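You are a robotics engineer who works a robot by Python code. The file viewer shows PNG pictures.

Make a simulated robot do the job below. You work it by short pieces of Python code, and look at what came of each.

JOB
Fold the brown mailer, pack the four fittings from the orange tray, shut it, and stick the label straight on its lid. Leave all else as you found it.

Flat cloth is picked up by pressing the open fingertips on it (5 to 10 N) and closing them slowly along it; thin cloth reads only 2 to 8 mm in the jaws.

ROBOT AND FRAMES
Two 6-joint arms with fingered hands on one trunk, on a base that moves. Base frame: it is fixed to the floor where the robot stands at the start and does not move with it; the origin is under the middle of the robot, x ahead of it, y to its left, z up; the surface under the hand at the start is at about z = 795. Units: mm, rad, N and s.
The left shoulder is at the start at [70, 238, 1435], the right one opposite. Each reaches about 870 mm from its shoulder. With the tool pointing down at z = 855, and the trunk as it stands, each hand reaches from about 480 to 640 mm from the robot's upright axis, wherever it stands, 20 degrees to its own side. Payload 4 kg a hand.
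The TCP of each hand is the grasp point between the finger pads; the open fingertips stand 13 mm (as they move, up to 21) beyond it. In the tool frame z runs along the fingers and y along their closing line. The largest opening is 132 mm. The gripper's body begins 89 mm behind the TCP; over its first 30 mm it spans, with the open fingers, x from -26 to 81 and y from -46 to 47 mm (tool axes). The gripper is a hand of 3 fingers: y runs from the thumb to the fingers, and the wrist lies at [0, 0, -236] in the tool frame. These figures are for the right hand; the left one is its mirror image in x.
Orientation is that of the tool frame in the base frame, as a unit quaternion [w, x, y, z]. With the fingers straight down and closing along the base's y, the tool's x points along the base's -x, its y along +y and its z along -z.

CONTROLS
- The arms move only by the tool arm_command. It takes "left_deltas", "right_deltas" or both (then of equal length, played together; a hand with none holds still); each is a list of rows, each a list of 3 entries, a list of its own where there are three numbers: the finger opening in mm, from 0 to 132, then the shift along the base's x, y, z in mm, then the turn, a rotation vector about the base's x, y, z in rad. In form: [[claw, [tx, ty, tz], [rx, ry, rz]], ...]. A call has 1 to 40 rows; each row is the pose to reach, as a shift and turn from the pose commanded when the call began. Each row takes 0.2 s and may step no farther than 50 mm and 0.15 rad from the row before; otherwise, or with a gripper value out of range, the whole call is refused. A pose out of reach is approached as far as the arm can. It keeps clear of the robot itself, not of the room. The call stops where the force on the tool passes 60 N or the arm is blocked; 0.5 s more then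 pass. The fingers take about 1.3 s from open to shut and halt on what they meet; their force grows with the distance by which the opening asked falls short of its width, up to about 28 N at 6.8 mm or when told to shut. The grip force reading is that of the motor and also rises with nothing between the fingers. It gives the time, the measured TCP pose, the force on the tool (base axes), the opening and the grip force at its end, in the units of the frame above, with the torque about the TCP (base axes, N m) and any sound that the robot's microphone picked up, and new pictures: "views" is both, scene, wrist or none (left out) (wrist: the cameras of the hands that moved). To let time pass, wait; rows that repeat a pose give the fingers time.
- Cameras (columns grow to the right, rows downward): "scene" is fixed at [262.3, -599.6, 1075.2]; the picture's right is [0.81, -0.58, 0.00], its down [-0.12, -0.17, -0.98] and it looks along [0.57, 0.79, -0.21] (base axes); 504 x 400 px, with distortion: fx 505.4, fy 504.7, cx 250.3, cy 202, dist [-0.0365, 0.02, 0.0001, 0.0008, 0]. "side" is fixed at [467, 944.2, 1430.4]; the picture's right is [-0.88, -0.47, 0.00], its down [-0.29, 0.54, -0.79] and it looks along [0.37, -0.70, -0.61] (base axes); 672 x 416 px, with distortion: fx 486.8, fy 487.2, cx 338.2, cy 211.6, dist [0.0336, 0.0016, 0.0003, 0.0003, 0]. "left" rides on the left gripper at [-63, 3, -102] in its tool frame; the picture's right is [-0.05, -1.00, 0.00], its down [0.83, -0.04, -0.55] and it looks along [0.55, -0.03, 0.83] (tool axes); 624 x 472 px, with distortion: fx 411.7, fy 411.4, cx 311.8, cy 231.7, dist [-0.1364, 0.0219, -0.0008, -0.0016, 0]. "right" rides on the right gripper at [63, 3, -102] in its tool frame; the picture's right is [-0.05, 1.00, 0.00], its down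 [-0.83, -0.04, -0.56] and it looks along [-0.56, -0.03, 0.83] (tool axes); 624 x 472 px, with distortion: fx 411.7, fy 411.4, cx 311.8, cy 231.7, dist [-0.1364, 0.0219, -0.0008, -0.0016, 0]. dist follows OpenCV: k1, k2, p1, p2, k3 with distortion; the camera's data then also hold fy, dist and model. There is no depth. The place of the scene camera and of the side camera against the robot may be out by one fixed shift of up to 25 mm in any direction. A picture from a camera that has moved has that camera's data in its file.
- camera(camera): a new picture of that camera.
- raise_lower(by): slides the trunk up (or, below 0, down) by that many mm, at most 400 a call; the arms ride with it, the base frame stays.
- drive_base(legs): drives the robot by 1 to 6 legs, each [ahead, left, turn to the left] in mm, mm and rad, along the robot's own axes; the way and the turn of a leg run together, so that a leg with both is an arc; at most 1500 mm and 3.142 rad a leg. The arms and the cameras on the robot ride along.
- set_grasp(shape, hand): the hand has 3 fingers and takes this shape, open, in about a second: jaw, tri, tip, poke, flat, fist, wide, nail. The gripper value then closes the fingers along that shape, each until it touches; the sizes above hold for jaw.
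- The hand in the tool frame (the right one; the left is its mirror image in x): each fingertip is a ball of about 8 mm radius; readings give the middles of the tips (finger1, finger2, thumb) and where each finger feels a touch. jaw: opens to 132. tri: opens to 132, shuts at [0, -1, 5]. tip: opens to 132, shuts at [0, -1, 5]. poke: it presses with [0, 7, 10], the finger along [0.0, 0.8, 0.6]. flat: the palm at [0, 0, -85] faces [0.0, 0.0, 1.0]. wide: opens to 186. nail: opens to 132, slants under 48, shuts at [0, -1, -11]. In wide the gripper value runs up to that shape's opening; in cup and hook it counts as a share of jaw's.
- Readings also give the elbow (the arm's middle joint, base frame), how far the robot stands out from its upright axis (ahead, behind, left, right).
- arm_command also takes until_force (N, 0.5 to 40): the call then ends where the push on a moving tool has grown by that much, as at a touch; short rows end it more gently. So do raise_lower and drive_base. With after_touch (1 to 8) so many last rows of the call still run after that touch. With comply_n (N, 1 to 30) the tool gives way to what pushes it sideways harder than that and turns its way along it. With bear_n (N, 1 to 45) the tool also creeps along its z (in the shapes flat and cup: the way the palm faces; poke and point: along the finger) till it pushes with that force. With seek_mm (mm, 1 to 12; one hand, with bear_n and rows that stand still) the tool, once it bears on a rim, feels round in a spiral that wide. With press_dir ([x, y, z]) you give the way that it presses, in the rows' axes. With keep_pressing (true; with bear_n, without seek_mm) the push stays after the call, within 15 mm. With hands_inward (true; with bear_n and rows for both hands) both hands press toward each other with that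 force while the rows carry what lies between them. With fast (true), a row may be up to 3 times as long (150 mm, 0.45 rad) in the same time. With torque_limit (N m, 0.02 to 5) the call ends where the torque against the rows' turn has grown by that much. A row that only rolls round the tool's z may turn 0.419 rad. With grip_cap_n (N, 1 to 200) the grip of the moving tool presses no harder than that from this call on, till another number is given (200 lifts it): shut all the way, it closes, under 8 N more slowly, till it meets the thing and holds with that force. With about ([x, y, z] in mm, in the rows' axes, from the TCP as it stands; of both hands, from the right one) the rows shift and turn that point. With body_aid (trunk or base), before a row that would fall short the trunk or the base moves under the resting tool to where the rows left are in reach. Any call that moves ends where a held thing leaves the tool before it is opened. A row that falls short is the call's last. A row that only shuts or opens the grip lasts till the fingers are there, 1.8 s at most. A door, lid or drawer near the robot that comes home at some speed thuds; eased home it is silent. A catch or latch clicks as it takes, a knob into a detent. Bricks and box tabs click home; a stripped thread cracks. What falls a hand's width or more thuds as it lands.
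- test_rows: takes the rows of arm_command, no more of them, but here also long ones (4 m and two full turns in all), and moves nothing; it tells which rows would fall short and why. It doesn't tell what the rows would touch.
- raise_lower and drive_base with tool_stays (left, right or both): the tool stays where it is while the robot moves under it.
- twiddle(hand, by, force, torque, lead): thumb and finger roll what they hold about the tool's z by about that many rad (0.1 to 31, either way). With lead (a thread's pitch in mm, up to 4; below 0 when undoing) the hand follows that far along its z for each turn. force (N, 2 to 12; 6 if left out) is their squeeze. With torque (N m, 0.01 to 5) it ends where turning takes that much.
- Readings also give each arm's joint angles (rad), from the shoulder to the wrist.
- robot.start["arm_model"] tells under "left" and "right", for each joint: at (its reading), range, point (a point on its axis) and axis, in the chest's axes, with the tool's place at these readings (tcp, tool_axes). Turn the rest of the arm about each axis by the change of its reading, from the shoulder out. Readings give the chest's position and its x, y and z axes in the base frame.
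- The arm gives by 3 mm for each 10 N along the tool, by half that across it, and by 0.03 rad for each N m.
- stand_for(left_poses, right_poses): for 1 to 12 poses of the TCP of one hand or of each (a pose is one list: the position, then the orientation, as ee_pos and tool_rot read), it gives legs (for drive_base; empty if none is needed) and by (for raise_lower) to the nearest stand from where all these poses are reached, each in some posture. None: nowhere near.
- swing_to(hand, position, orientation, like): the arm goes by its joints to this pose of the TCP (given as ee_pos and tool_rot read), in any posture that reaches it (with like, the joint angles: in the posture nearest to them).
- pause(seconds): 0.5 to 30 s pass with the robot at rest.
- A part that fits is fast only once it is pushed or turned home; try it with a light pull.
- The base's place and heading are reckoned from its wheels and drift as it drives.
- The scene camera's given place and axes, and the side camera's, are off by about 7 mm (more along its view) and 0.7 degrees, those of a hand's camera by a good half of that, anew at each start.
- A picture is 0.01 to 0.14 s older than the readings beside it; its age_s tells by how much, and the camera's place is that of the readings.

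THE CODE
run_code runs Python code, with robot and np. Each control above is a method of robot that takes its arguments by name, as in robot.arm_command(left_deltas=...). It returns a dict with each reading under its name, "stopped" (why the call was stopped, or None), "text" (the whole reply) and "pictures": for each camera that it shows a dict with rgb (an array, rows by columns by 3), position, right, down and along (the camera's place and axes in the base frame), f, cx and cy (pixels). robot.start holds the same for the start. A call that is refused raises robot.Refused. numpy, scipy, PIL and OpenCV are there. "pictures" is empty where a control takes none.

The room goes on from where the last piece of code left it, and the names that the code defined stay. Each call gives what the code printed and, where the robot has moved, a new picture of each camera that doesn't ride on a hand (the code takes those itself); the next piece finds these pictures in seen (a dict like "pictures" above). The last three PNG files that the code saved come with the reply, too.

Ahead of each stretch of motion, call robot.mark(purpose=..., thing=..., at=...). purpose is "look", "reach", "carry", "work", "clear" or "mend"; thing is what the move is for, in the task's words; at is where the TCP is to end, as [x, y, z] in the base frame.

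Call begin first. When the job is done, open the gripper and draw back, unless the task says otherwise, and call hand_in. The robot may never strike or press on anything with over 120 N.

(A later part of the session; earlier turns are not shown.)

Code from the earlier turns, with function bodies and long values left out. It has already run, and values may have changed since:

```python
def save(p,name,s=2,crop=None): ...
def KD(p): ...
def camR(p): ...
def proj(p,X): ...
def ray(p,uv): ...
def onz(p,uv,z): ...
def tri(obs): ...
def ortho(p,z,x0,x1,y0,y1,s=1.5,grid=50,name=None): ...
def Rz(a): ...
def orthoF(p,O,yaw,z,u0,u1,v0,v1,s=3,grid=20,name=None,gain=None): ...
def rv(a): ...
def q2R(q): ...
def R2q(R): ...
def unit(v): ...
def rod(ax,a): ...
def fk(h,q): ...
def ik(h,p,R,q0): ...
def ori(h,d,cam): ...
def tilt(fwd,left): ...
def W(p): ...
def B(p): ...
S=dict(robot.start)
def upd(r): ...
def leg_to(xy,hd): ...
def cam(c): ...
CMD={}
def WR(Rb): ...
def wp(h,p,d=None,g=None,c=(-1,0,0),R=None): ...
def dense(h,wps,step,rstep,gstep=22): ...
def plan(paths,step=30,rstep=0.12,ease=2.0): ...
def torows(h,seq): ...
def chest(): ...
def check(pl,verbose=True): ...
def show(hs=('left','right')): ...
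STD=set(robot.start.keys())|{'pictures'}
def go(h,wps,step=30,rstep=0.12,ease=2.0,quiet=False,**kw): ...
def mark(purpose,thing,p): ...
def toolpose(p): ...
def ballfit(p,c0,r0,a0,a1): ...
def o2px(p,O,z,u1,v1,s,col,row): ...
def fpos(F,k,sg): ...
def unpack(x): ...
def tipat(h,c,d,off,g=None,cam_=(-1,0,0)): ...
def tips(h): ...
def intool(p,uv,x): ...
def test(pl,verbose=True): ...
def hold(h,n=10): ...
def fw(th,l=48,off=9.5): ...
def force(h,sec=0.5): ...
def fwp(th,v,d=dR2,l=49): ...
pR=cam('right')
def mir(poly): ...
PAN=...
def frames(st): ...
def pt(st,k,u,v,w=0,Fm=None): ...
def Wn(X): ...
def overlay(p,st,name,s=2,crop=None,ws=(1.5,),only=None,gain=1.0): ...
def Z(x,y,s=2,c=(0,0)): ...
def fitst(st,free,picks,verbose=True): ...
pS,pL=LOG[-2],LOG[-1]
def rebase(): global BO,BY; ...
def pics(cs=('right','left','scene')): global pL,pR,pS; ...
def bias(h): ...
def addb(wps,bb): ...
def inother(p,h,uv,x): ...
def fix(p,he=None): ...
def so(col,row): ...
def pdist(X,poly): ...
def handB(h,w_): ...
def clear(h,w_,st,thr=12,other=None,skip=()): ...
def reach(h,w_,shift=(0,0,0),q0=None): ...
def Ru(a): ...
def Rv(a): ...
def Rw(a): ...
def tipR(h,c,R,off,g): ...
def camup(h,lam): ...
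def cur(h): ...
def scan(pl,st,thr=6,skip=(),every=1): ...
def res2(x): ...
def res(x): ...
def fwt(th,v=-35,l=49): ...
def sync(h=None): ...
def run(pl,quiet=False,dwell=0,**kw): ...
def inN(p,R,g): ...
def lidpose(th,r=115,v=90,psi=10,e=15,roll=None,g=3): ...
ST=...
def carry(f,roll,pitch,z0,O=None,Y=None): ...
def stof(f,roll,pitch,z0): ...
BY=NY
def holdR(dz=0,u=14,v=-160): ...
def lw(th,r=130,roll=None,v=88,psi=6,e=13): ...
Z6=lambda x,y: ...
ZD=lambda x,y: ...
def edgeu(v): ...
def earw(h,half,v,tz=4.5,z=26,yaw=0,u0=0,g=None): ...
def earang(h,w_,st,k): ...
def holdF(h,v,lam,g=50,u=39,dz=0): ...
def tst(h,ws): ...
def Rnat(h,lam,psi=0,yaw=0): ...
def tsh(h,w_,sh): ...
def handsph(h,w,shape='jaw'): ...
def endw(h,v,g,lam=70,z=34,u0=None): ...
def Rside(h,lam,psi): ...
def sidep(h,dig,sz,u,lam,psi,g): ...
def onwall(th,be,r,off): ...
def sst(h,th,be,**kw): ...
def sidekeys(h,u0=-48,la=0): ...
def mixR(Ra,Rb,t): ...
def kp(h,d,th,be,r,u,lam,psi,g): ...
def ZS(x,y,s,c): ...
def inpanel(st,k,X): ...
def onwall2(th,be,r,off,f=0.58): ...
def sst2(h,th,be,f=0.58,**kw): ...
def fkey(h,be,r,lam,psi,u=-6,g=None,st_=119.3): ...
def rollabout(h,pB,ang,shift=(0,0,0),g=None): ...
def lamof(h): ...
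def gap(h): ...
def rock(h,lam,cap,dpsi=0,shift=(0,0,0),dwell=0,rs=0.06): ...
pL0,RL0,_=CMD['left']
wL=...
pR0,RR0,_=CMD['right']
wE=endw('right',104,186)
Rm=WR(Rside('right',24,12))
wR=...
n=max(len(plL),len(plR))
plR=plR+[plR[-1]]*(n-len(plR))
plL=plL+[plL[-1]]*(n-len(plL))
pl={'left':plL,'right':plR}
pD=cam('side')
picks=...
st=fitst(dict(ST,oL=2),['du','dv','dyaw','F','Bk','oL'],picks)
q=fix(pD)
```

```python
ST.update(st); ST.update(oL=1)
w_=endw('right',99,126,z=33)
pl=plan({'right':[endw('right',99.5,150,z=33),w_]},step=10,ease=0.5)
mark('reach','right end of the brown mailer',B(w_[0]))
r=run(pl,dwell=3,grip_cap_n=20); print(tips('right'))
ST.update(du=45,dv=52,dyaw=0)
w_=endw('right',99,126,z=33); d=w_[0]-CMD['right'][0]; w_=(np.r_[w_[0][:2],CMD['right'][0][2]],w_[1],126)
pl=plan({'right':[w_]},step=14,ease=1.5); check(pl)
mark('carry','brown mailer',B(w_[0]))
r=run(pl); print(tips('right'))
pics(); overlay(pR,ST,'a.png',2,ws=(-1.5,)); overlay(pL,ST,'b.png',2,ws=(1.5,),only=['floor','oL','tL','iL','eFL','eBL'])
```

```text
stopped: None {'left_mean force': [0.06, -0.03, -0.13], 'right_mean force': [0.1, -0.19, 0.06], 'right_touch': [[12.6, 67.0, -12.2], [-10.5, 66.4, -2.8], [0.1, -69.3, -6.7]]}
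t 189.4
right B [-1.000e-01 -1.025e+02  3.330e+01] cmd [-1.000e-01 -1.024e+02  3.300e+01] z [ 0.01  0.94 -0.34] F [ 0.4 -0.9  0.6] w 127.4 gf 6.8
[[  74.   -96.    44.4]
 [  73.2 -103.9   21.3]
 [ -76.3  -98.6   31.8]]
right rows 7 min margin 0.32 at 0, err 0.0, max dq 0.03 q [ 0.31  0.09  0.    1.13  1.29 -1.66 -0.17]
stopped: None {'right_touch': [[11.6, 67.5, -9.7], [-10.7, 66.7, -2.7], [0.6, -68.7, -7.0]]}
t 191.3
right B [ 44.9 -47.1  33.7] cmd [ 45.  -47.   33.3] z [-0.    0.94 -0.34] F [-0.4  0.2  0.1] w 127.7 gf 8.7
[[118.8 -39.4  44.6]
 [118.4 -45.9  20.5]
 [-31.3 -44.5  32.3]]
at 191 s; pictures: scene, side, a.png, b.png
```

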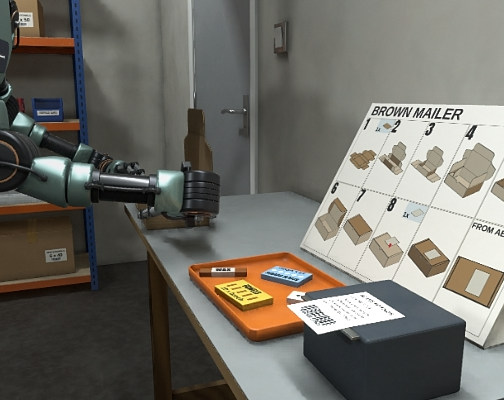

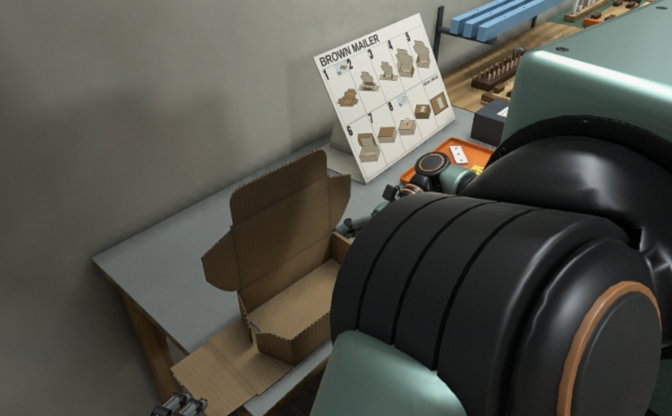

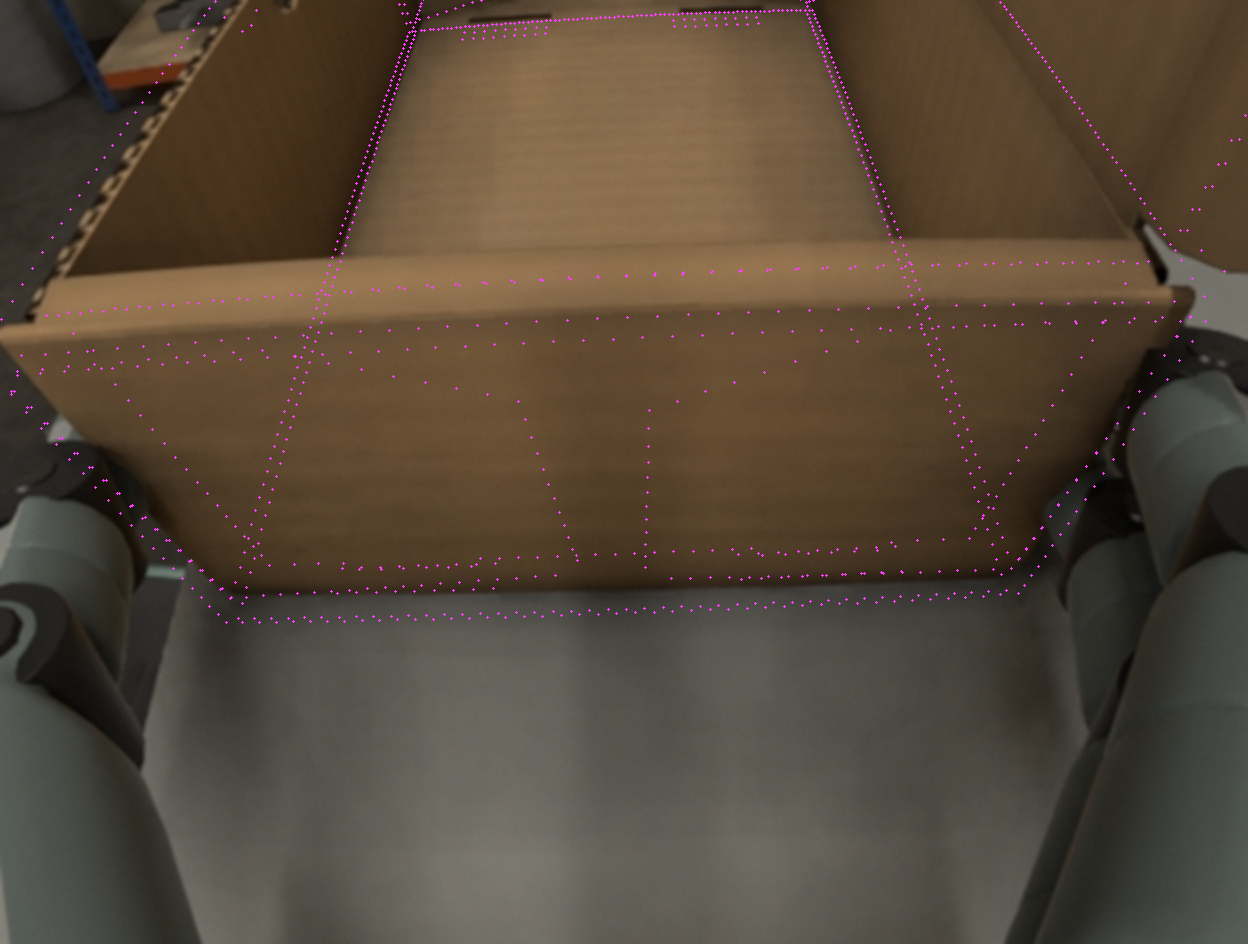

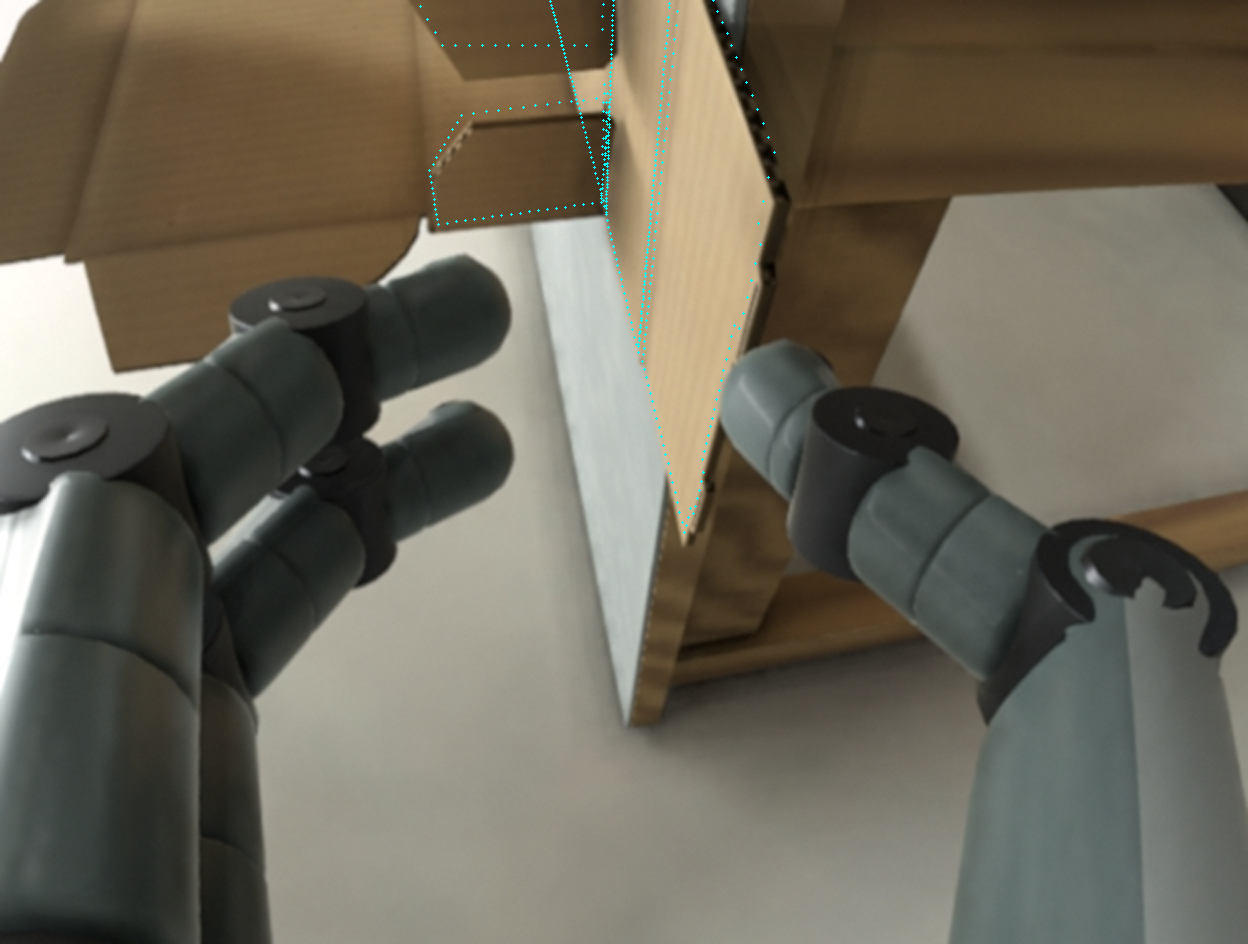

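```python
x,y,hd=S['robot x, y, heading']; tgt=np.array([x,y])+(Rz(BY)@[2,-70,0])[:2]
leg=leg_to(tgt,hd); print(leg)
mark('reach','left side wall of the brown mailer',B(S['left_ee_pos']))
r=upd(robot.drive_base(legs=[leg],tool_stays='both')); print(r['stopped'],{k:v for k,v in r.items() if k not in STD and 'joints allow' not in k}); sync(); show(); print(S['robot x, y, heading'])
pics(); pD=cam('side'); overlay(pR,ST,'a.png',2,ws=(-1.5,)); overlay(pL,ST,'b.png',2,ws=(1.5,),only=['floor','oL','tL','iL','eFL','eBL']); overlay(pD,ST,'c.png',4,crop=(150,130,390,416))
```

```text
[9.225641660703326, -69.4182075247431, 0.0]
None {'right_touch': [[11.3, 67.0, -10.9], [-11.1, 65.9, -1.9], [0.3, -68.8, -7.7]]}
left B [  3.1 319.3  31.9] cmd [  3.1 319.3  31.9] z [ 0.43 -0.88 -0.19] F [-0.2  0.2 -0.3] w 29.0 gf 0.1
right B [ 45.  -46.6  33.8] cmd [ 45.  -46.6  33.8] z [-0.    0.94 -0.34] F [ 0.8  0.2 -0.1] w 127.7 gf 8.2
[302.7, 527.1, -0.391]
at 194 s; pictures: scene, side, a.png, b.png, c.png
```

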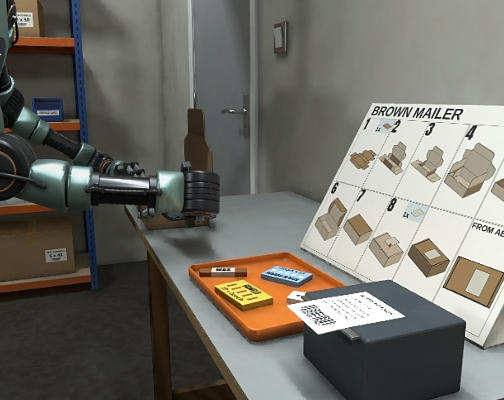

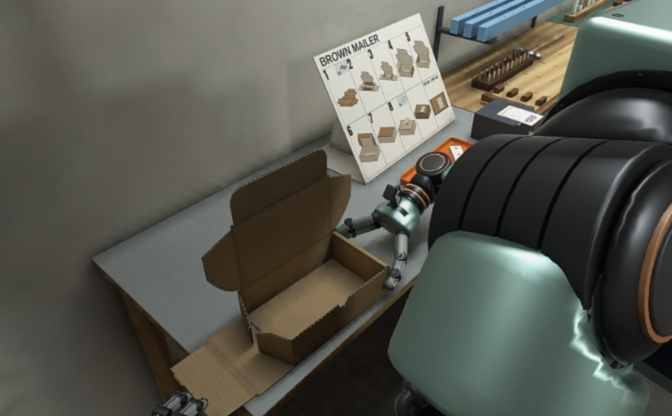

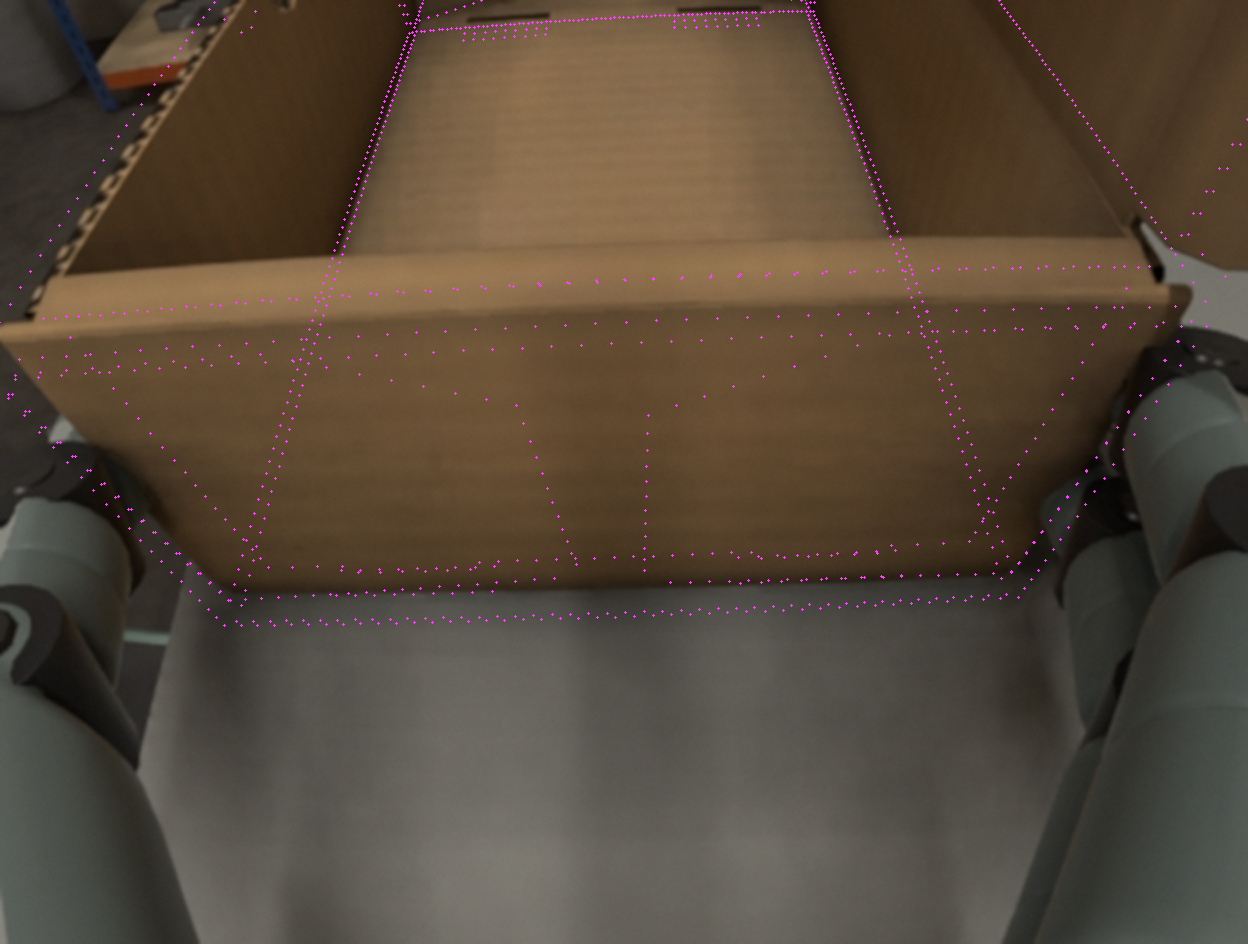

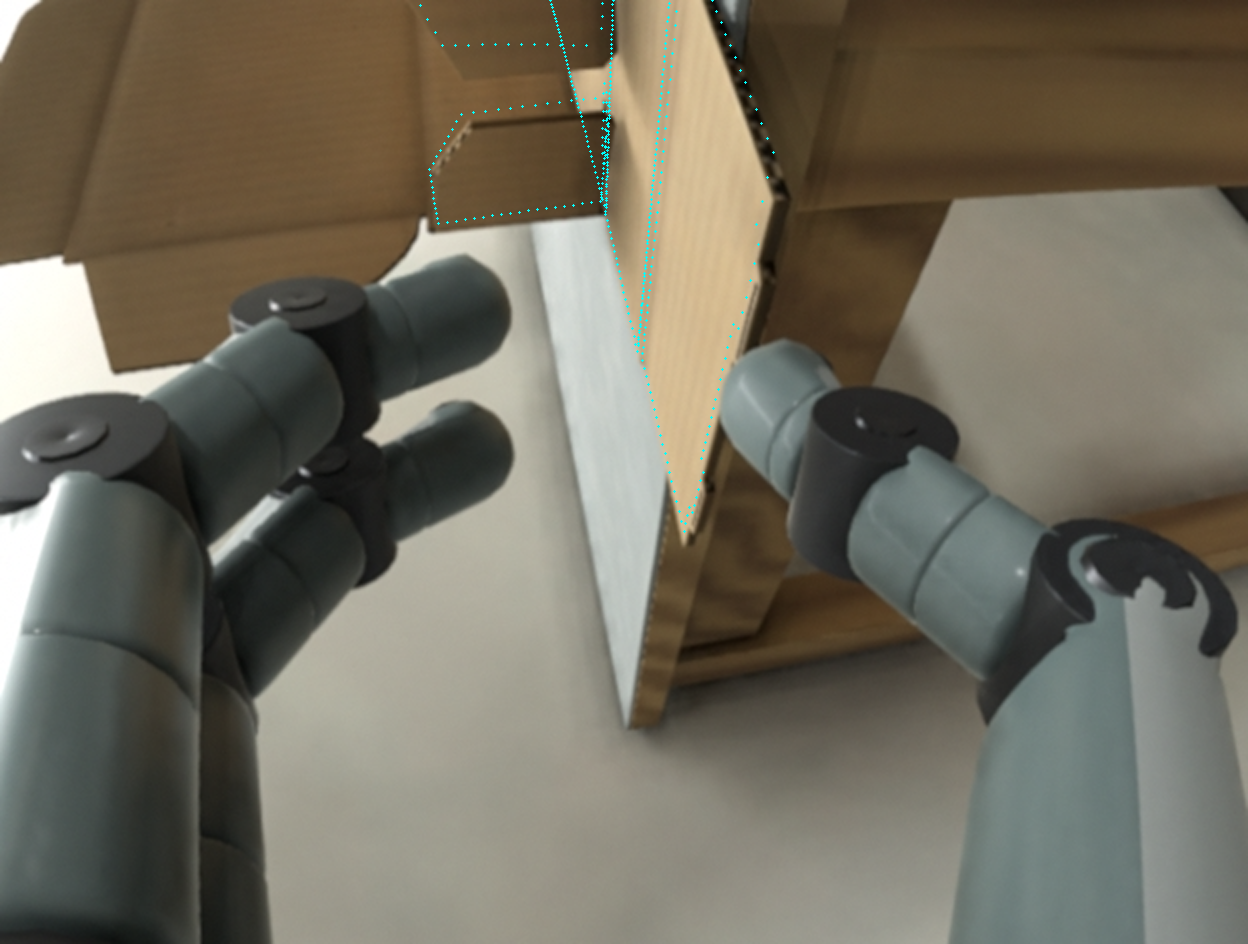

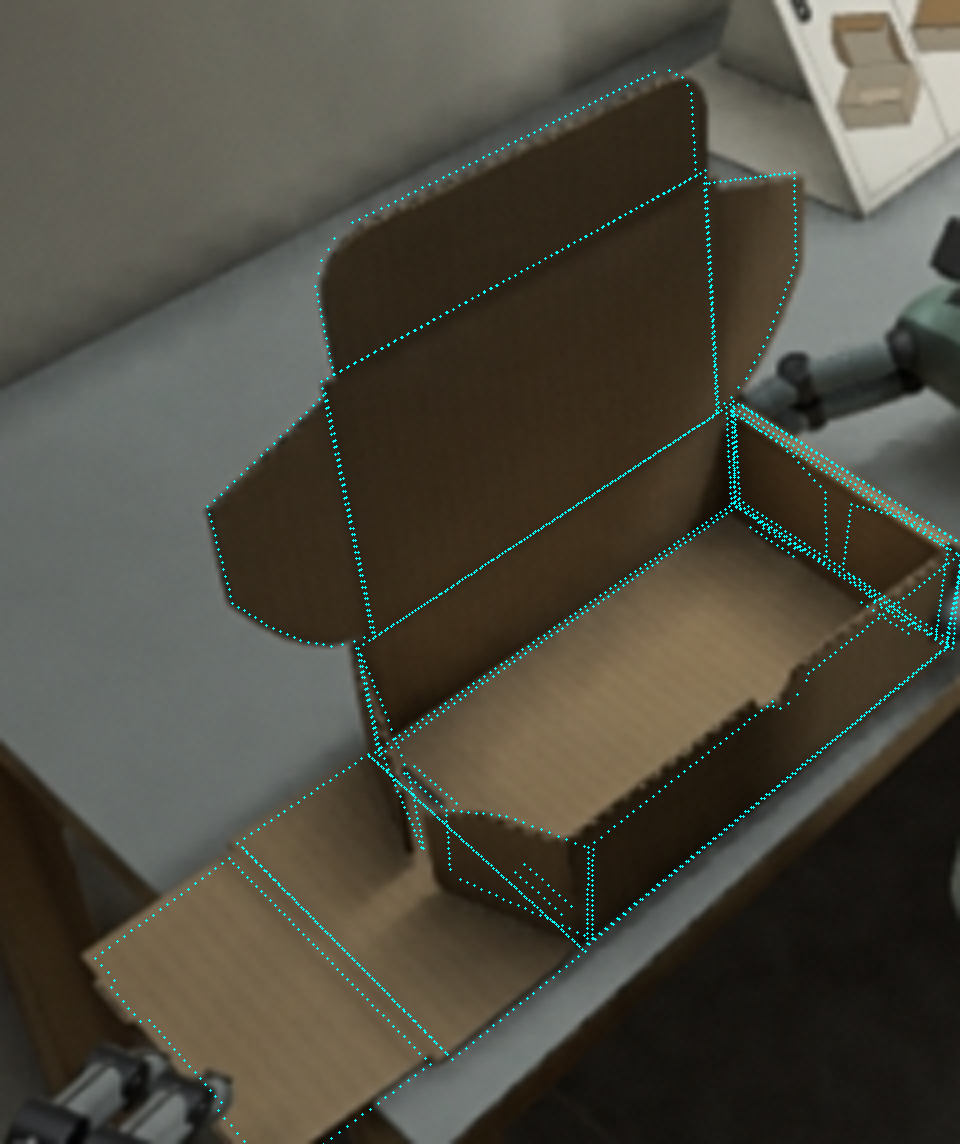

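```python
save(pL,'a.png',6,crop=(200,0,340,130)); save(pD,'b.png',10,crop=(225,280,315,375))
picks=[(pR,'oR',((-67.7,-115,-1.5),(-67.7,-170,-1.5)),Z(20,362)),(pR,'oR',((-60,-172.2,-1.5),(60,-172.2,-1.5)),Z(30,340)),(pR,'oR',((-60,-172.2,-1.5),(60,-172.2,-1.5)),Z(600,314)),(pR,'oR',((-60,-172.2,-1.5),(60,-172.2,-1.5)),Z(1100,303)),(pR,'tR',((-60,-178.8,-1.5),(60,-178.8,-1.5)),Z(600,246)),(pR,'oR',(67.7,-172.2,-1.5),Z(1193,300)),
(pR,'floor',(-21.3,104.3,1.5),Z(549,13)),(pR,'floor',(21.3,104.3,1.5),Z(678,8)),(pR,'lid',(128.8,-97.5,1.5),Z(1132,220)),(pR,'F',((-128.8,-100,-1.5),(-128.8,100,-1.5)),Z(75,238)),(pR,'F',((-128.8,-100,-1.5),(-128.8,100,-1.5)),Z(225,18)),
(pL,'iL',(60.6,239,1.5),Z(686,546)),(pL,'iL',(-60.6,239,1.5),Z(775,197)),(pL,'wL',(232.8,150.8,1.5),Z(114,372)),(pL,'lid',(258,97.5,1.5),Z(66,263)),(pL,'eBL',(111.4,167.3,-1.5),Z(474,126)),(pL,'eBL',(127,105.5,-1.5),Z(432,232)),(pL,'eFL',(-111.4,167.3,-1.5),Z(463,80)),(pL,'eBL',(69,105.5,-1.5),Z(604,216))]
st=fitst(dict(ST,oL=1,dv=56,F=91,Bk=91,eBL=65,eFL=65),['du','dv','dyaw','F','Bk','oL','eBL','eFL'],picks)
overlay(pD,st,'c.png',4,crop=(150,130,390,416))
```

```text
{'du': 46.1, 'dv': 56.4, 'dyaw': -0.5, 'F': 89.1, 'Bk': 90.1, 'oL': 1.2, 'eBL': 72.0, 'eFL': 61.1} res [-1.  -2.8  0.   0.6 -3.7 -0.5  0.6  1.5 -0.2  0.5 -0.8 -4.7  6.6 -0.7
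  0.2 -1.   1.8  0.4 -1.6 -0.5  1.5 -0.4  0.3 -1.4  0.1  3.4  2.7 -0.6
  0.1 -0.3  2. ]
at 194 s; pictures: a.png, b.png, c.png
```

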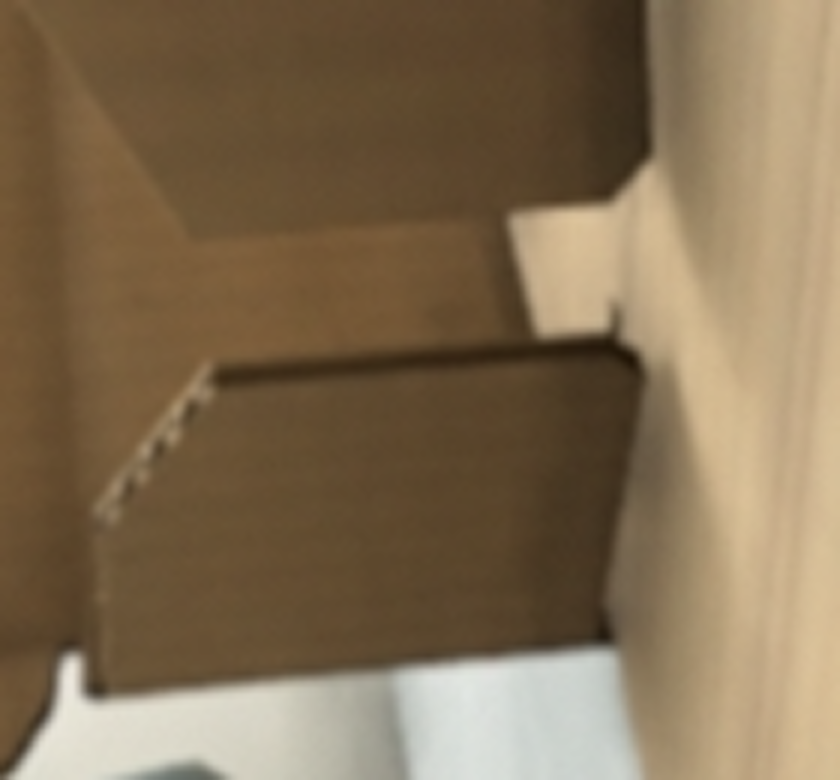

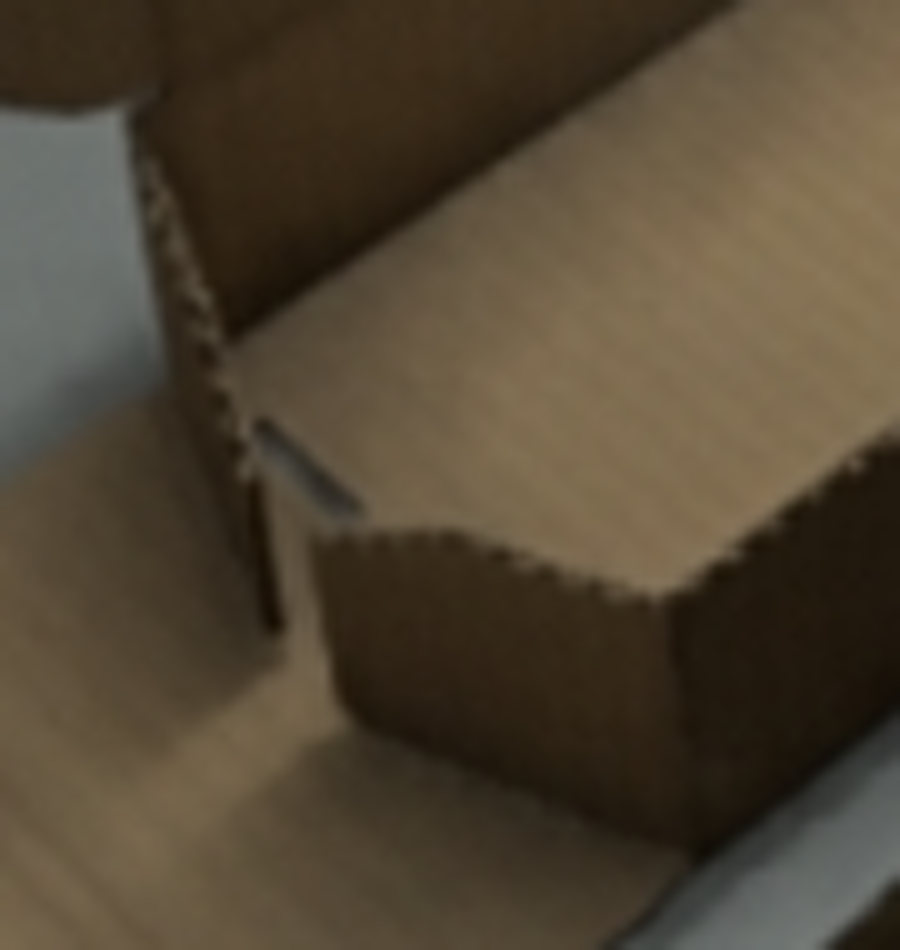

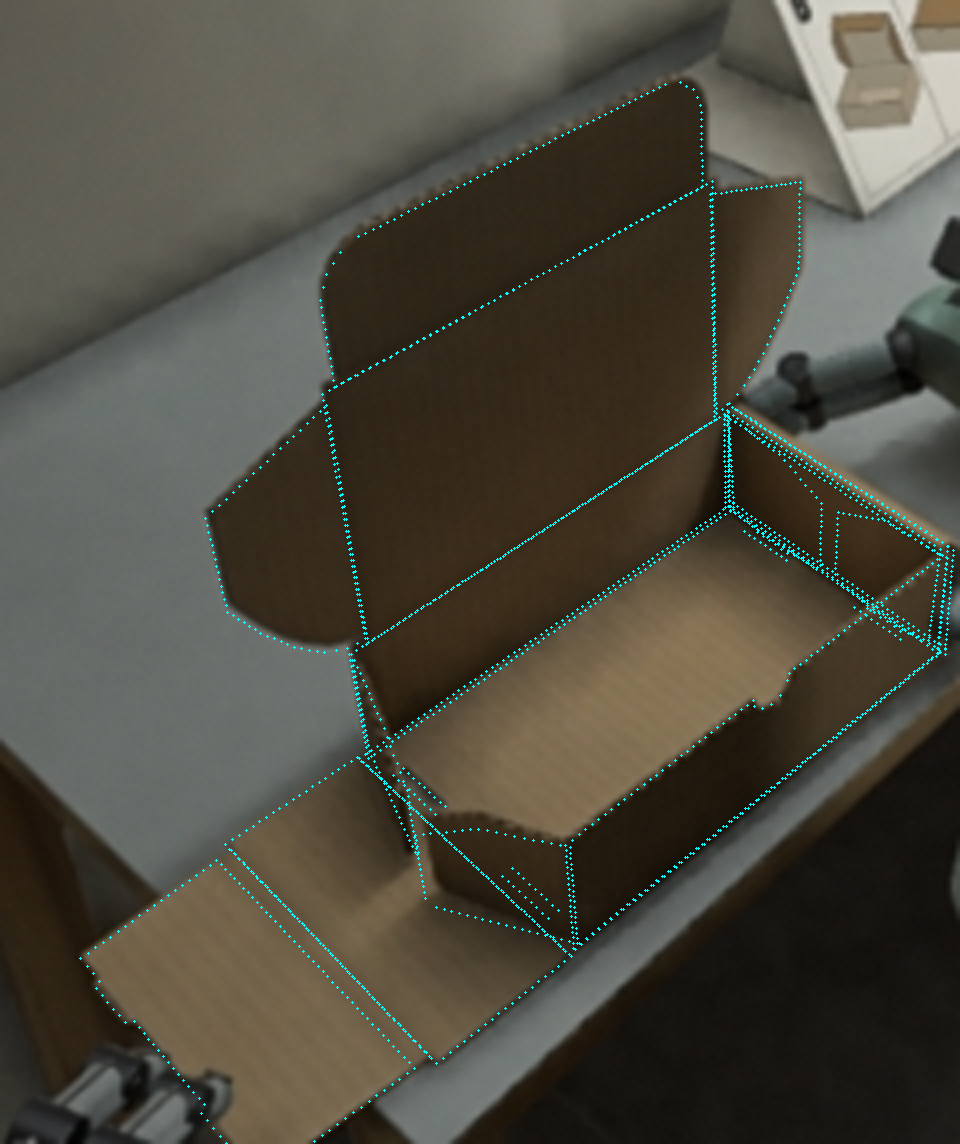

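```python
ST.update(st); ST.update(eFL=71,eBL=71)
mark('work','hold the brown mailer',B(S['right_ee_pos']))
CMD['right'][2]=116
r=upd(robot.arm_command(right_deltas=[[116,[0,0,0],[0,0,0]]]*4,bear_n=16,press_dir=[0,0,-1],keep_pressing=True,grip_cap_n=22)); sync('right')
print({k:v for k,v in r.items() if k not in STD and 'joints allow' not in k},r['stopped']); show(); print(tips('right'))
pics(); pD=cam('side'); overlay(pR,ST,'a.png',2,ws=(-1.5,)); overlay(pL,ST,'b.png',2,ws=(1.5,),only=['floor','oL','tL','iL','eFL','eBL','wL','lid']); overlay(pD,ST,'c.png',4,crop=(150,130,390,416))
```

```text
{'left_mean force': [-0.16, 0.1, 0.21], 'right_mean force': [-3.12, -0.71, 15.7], 'right_still pressing with': 16, 'right_touch': [[11.9, 68.2, -7.0], [-10.7, 65.5, -1.4], [-0.3, -68.5, -5.4]]} None
left B [  3.7 319.4  31.8] cmd [  3.1 319.3  31.9] z [ 0.43 -0.88 -0.19] F [-0.3  0.5 -0.7] w 29.0 gf 0.1
right B [ 47.8 -47.5  31.4] cmd [ 48.2 -46.2  28.8] z [ 0.    0.94 -0.34] F [-2.6 -2.1 14.8] w 127.3 gf 21.7
[[121.1 -39.2  42.8]
 [120.1 -46.8  19.3]
 [-28.4 -44.7  29.3]]
at 195 s; pictures: scene, side, a.png, b.png, c.png
```

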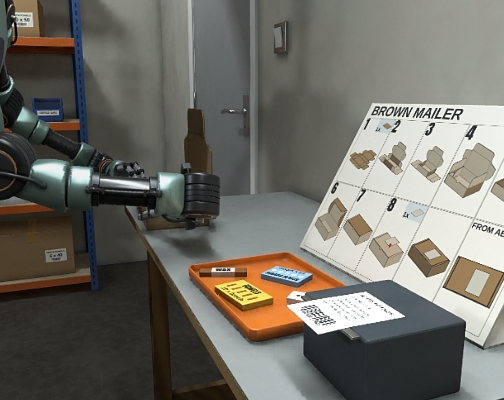

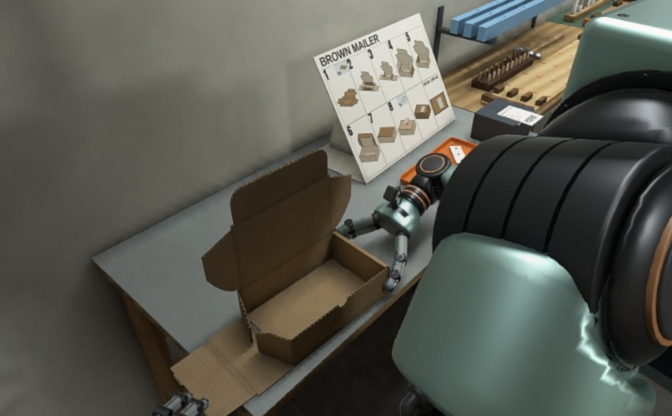

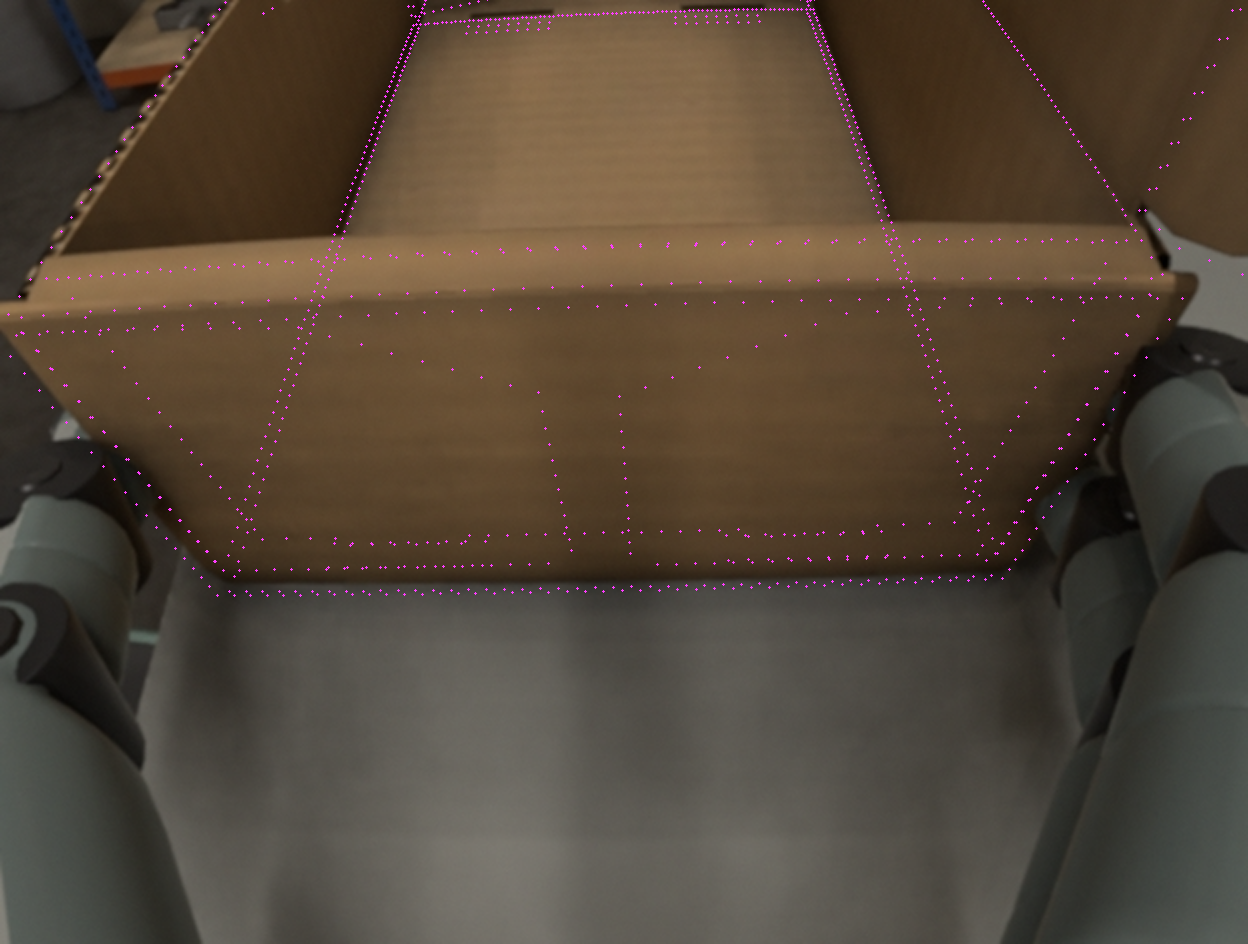

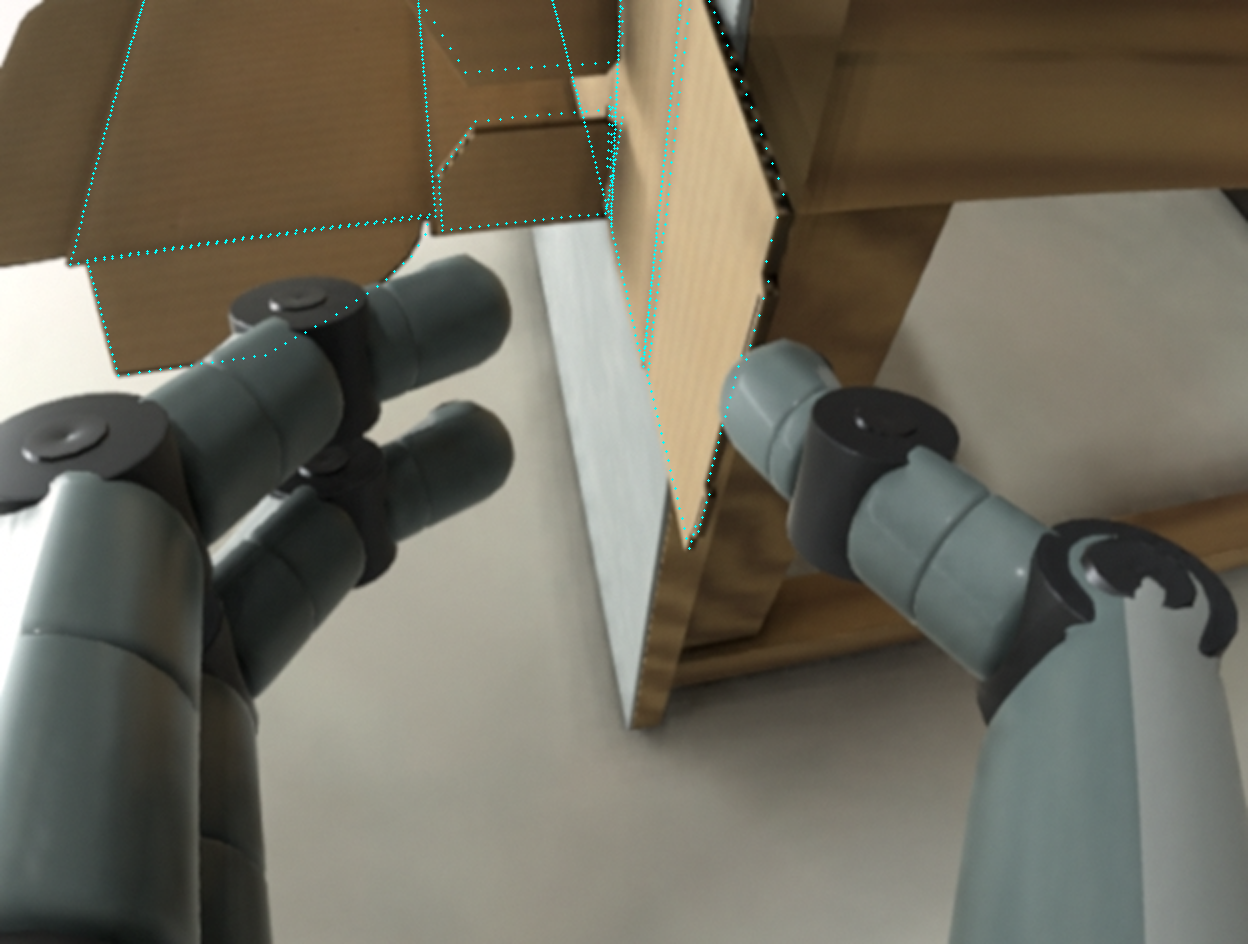

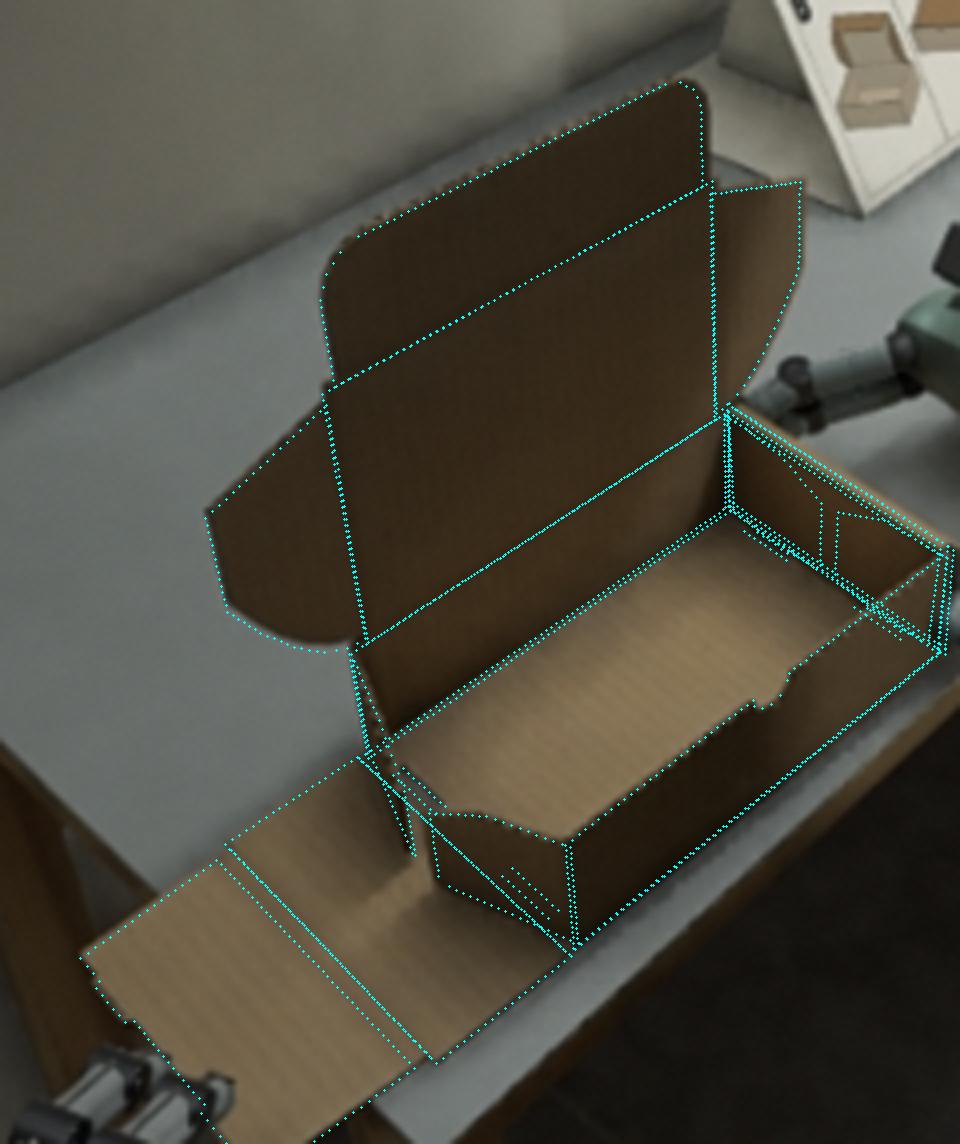

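```python
pics(); pD=cam('side')
overlay(pD,ST,'a.png',s=3,crop=(150,60,520,360))
overlay(pL,ST,'b.png',s=2)
save(pS,'c.png',2)
show(); print(tips('left'),tips('right'))
print(PAN)
```

```text
left B [  3.7 319.4  31.8] cmd [  3.1 319.3  31.9] z [ 0.43 -0.88 -0.19] F [-0.3  0.5 -0.7] w 29.0 gf 0.1
right B [ 47.8 -47.5  31.4] cmd [ 48.2 -46.2  28.8] z [ 0.    0.94 -0.34] F [-2.6 -2.1 14.8] w 127.3 gf 21.7
[[ -4.7 305.4  51.8]
 [ 16.9 315.6  54.7]
 [  5.3 321.3   8.3]] [[121.1 -39.2  42.8]
 [120.1 -46.8  19.3]
 [-28.4 -44.7  29.3]]
{'floor': (None, None, None, [(-66.5, -109.0), (66.5, -109.0), (66.5, 109.0), (-66.5, 109.0)]), 'F': ('floor', (-66.5, 0), (-1, 0), [(-66.5, -105.5), (-66.5, 105.5), (-128.8, 105.5), (-128.8, 10), (-125, 9.3), (-120, 5), (-118.8, 0), (-120, -5), (-125, -9.3), (-128.8, -10), (-128.8, -105.5)]), 'Bk': ('floor', (66.5, 0), (1, 0), [(66.5, -105.5), (66.5, 105.5), (128.8, 105.5), (128.8, -105.5)]), 'lid': ('Bk', (128.8, 0), (1, 0), [(128.8, -97.5), (128.8, 97.5), (258, 97.5), (258, -97.5)]), 'flap': ('lid', (258, 0), (1, 0), [(258, -92), (258, 92), (297, 92), (306, 88), (312, 81), (314.5, 73), (314.5, -73), (312, -81), (306, -88), (297, -92)]), 'eBL': ('Bk', (0, 105.5), (0, 1), [(69, 105.5), (69, 163), (73, 167.3), (111.4, 167.3), (124.5, 141), (127, 105.5)]), 'eFL': ('F', (0, 105.5), (0, 1), [(-69, 105.5), (-69, 163), (-73, 167.3), (-111.4, 167.3), (-124.5, 141), (-127, 105.5)]), 'wL': ('lid', (0, 96.5), (0, 1), [(131, 96.5), (133, 106), (138, 116), (150, 128), (167, 140), (186, 150.8), (232.8, 150.8), (252, 96.5)]), 'oL': ('floor', (0, 109.0), (0, 1), [(-67.7, 109.0), (67.7, 109.0), (67.7, 172.2), (-67.7, 172.2)]), 'tL': ('oL', (0, 172.2), (0, 1), [(-63.8, 172.2), (63.8, 172.2), (63.6, 178.8), (-63.6, 178.8)]), 'iL': ('tL', (0, 178.8), (0, 1), [(-63.6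, 178.8), (63.6, 178.8), (60.6, 239), (47, 239), (45, 241.5), (25, 241.5), (23, 239), (-23, 239), (-25, 241.5), (-45, 241.5), (-47, 239), (-60.6, 239)]), 'eBR': ('Bk', (0, -105.5), (0, -1), [(69, -105.5), (69, -163), (73, -167.3), (111.4, -167.3), (124.5, -141), (127, -105.5)]), 'eFR': ('F', (0, -105.5), (0, -1), [(-69, -105.5), (-69, -163), (-73, -167.3), (-111.4, -167.3), (-124.5, -141), (-127, -105.5)]), 'wR': ('lid', (0, -96.5), (0, -1), [(131, -96.5), (133, -106), (138, -116), (150, -128), (167, -140), (186, -150.8), (232.8, -150.8), (252, -96.5)]), 'oR': ('floor', (0, -109.0), (0, -1), [(-67.7, -109.0), (67.7, -109.0), (67.7, -172.2), (-67.7, -172.2)]), 'tR': ('oR', (0, -172.2), (0, -1), [(-63.8, -172.2), (63.8, -172.2), (63.6, -178.8), (-63.6, -178.8)]), 'iR': ('tR', (0, -178.8), (0, -1), [(-63.6, -178.8), (63.6, -178.8), (60.6, -239), (47, -239), (45, -241.5), (25, -241.5), (23, -239), (-23, -239), (-25, -241.5), (-45, -241.5), (-47, -239), (-60.6, -239)])}
at 195 s; pictures: a.png, b.png, c.png
```

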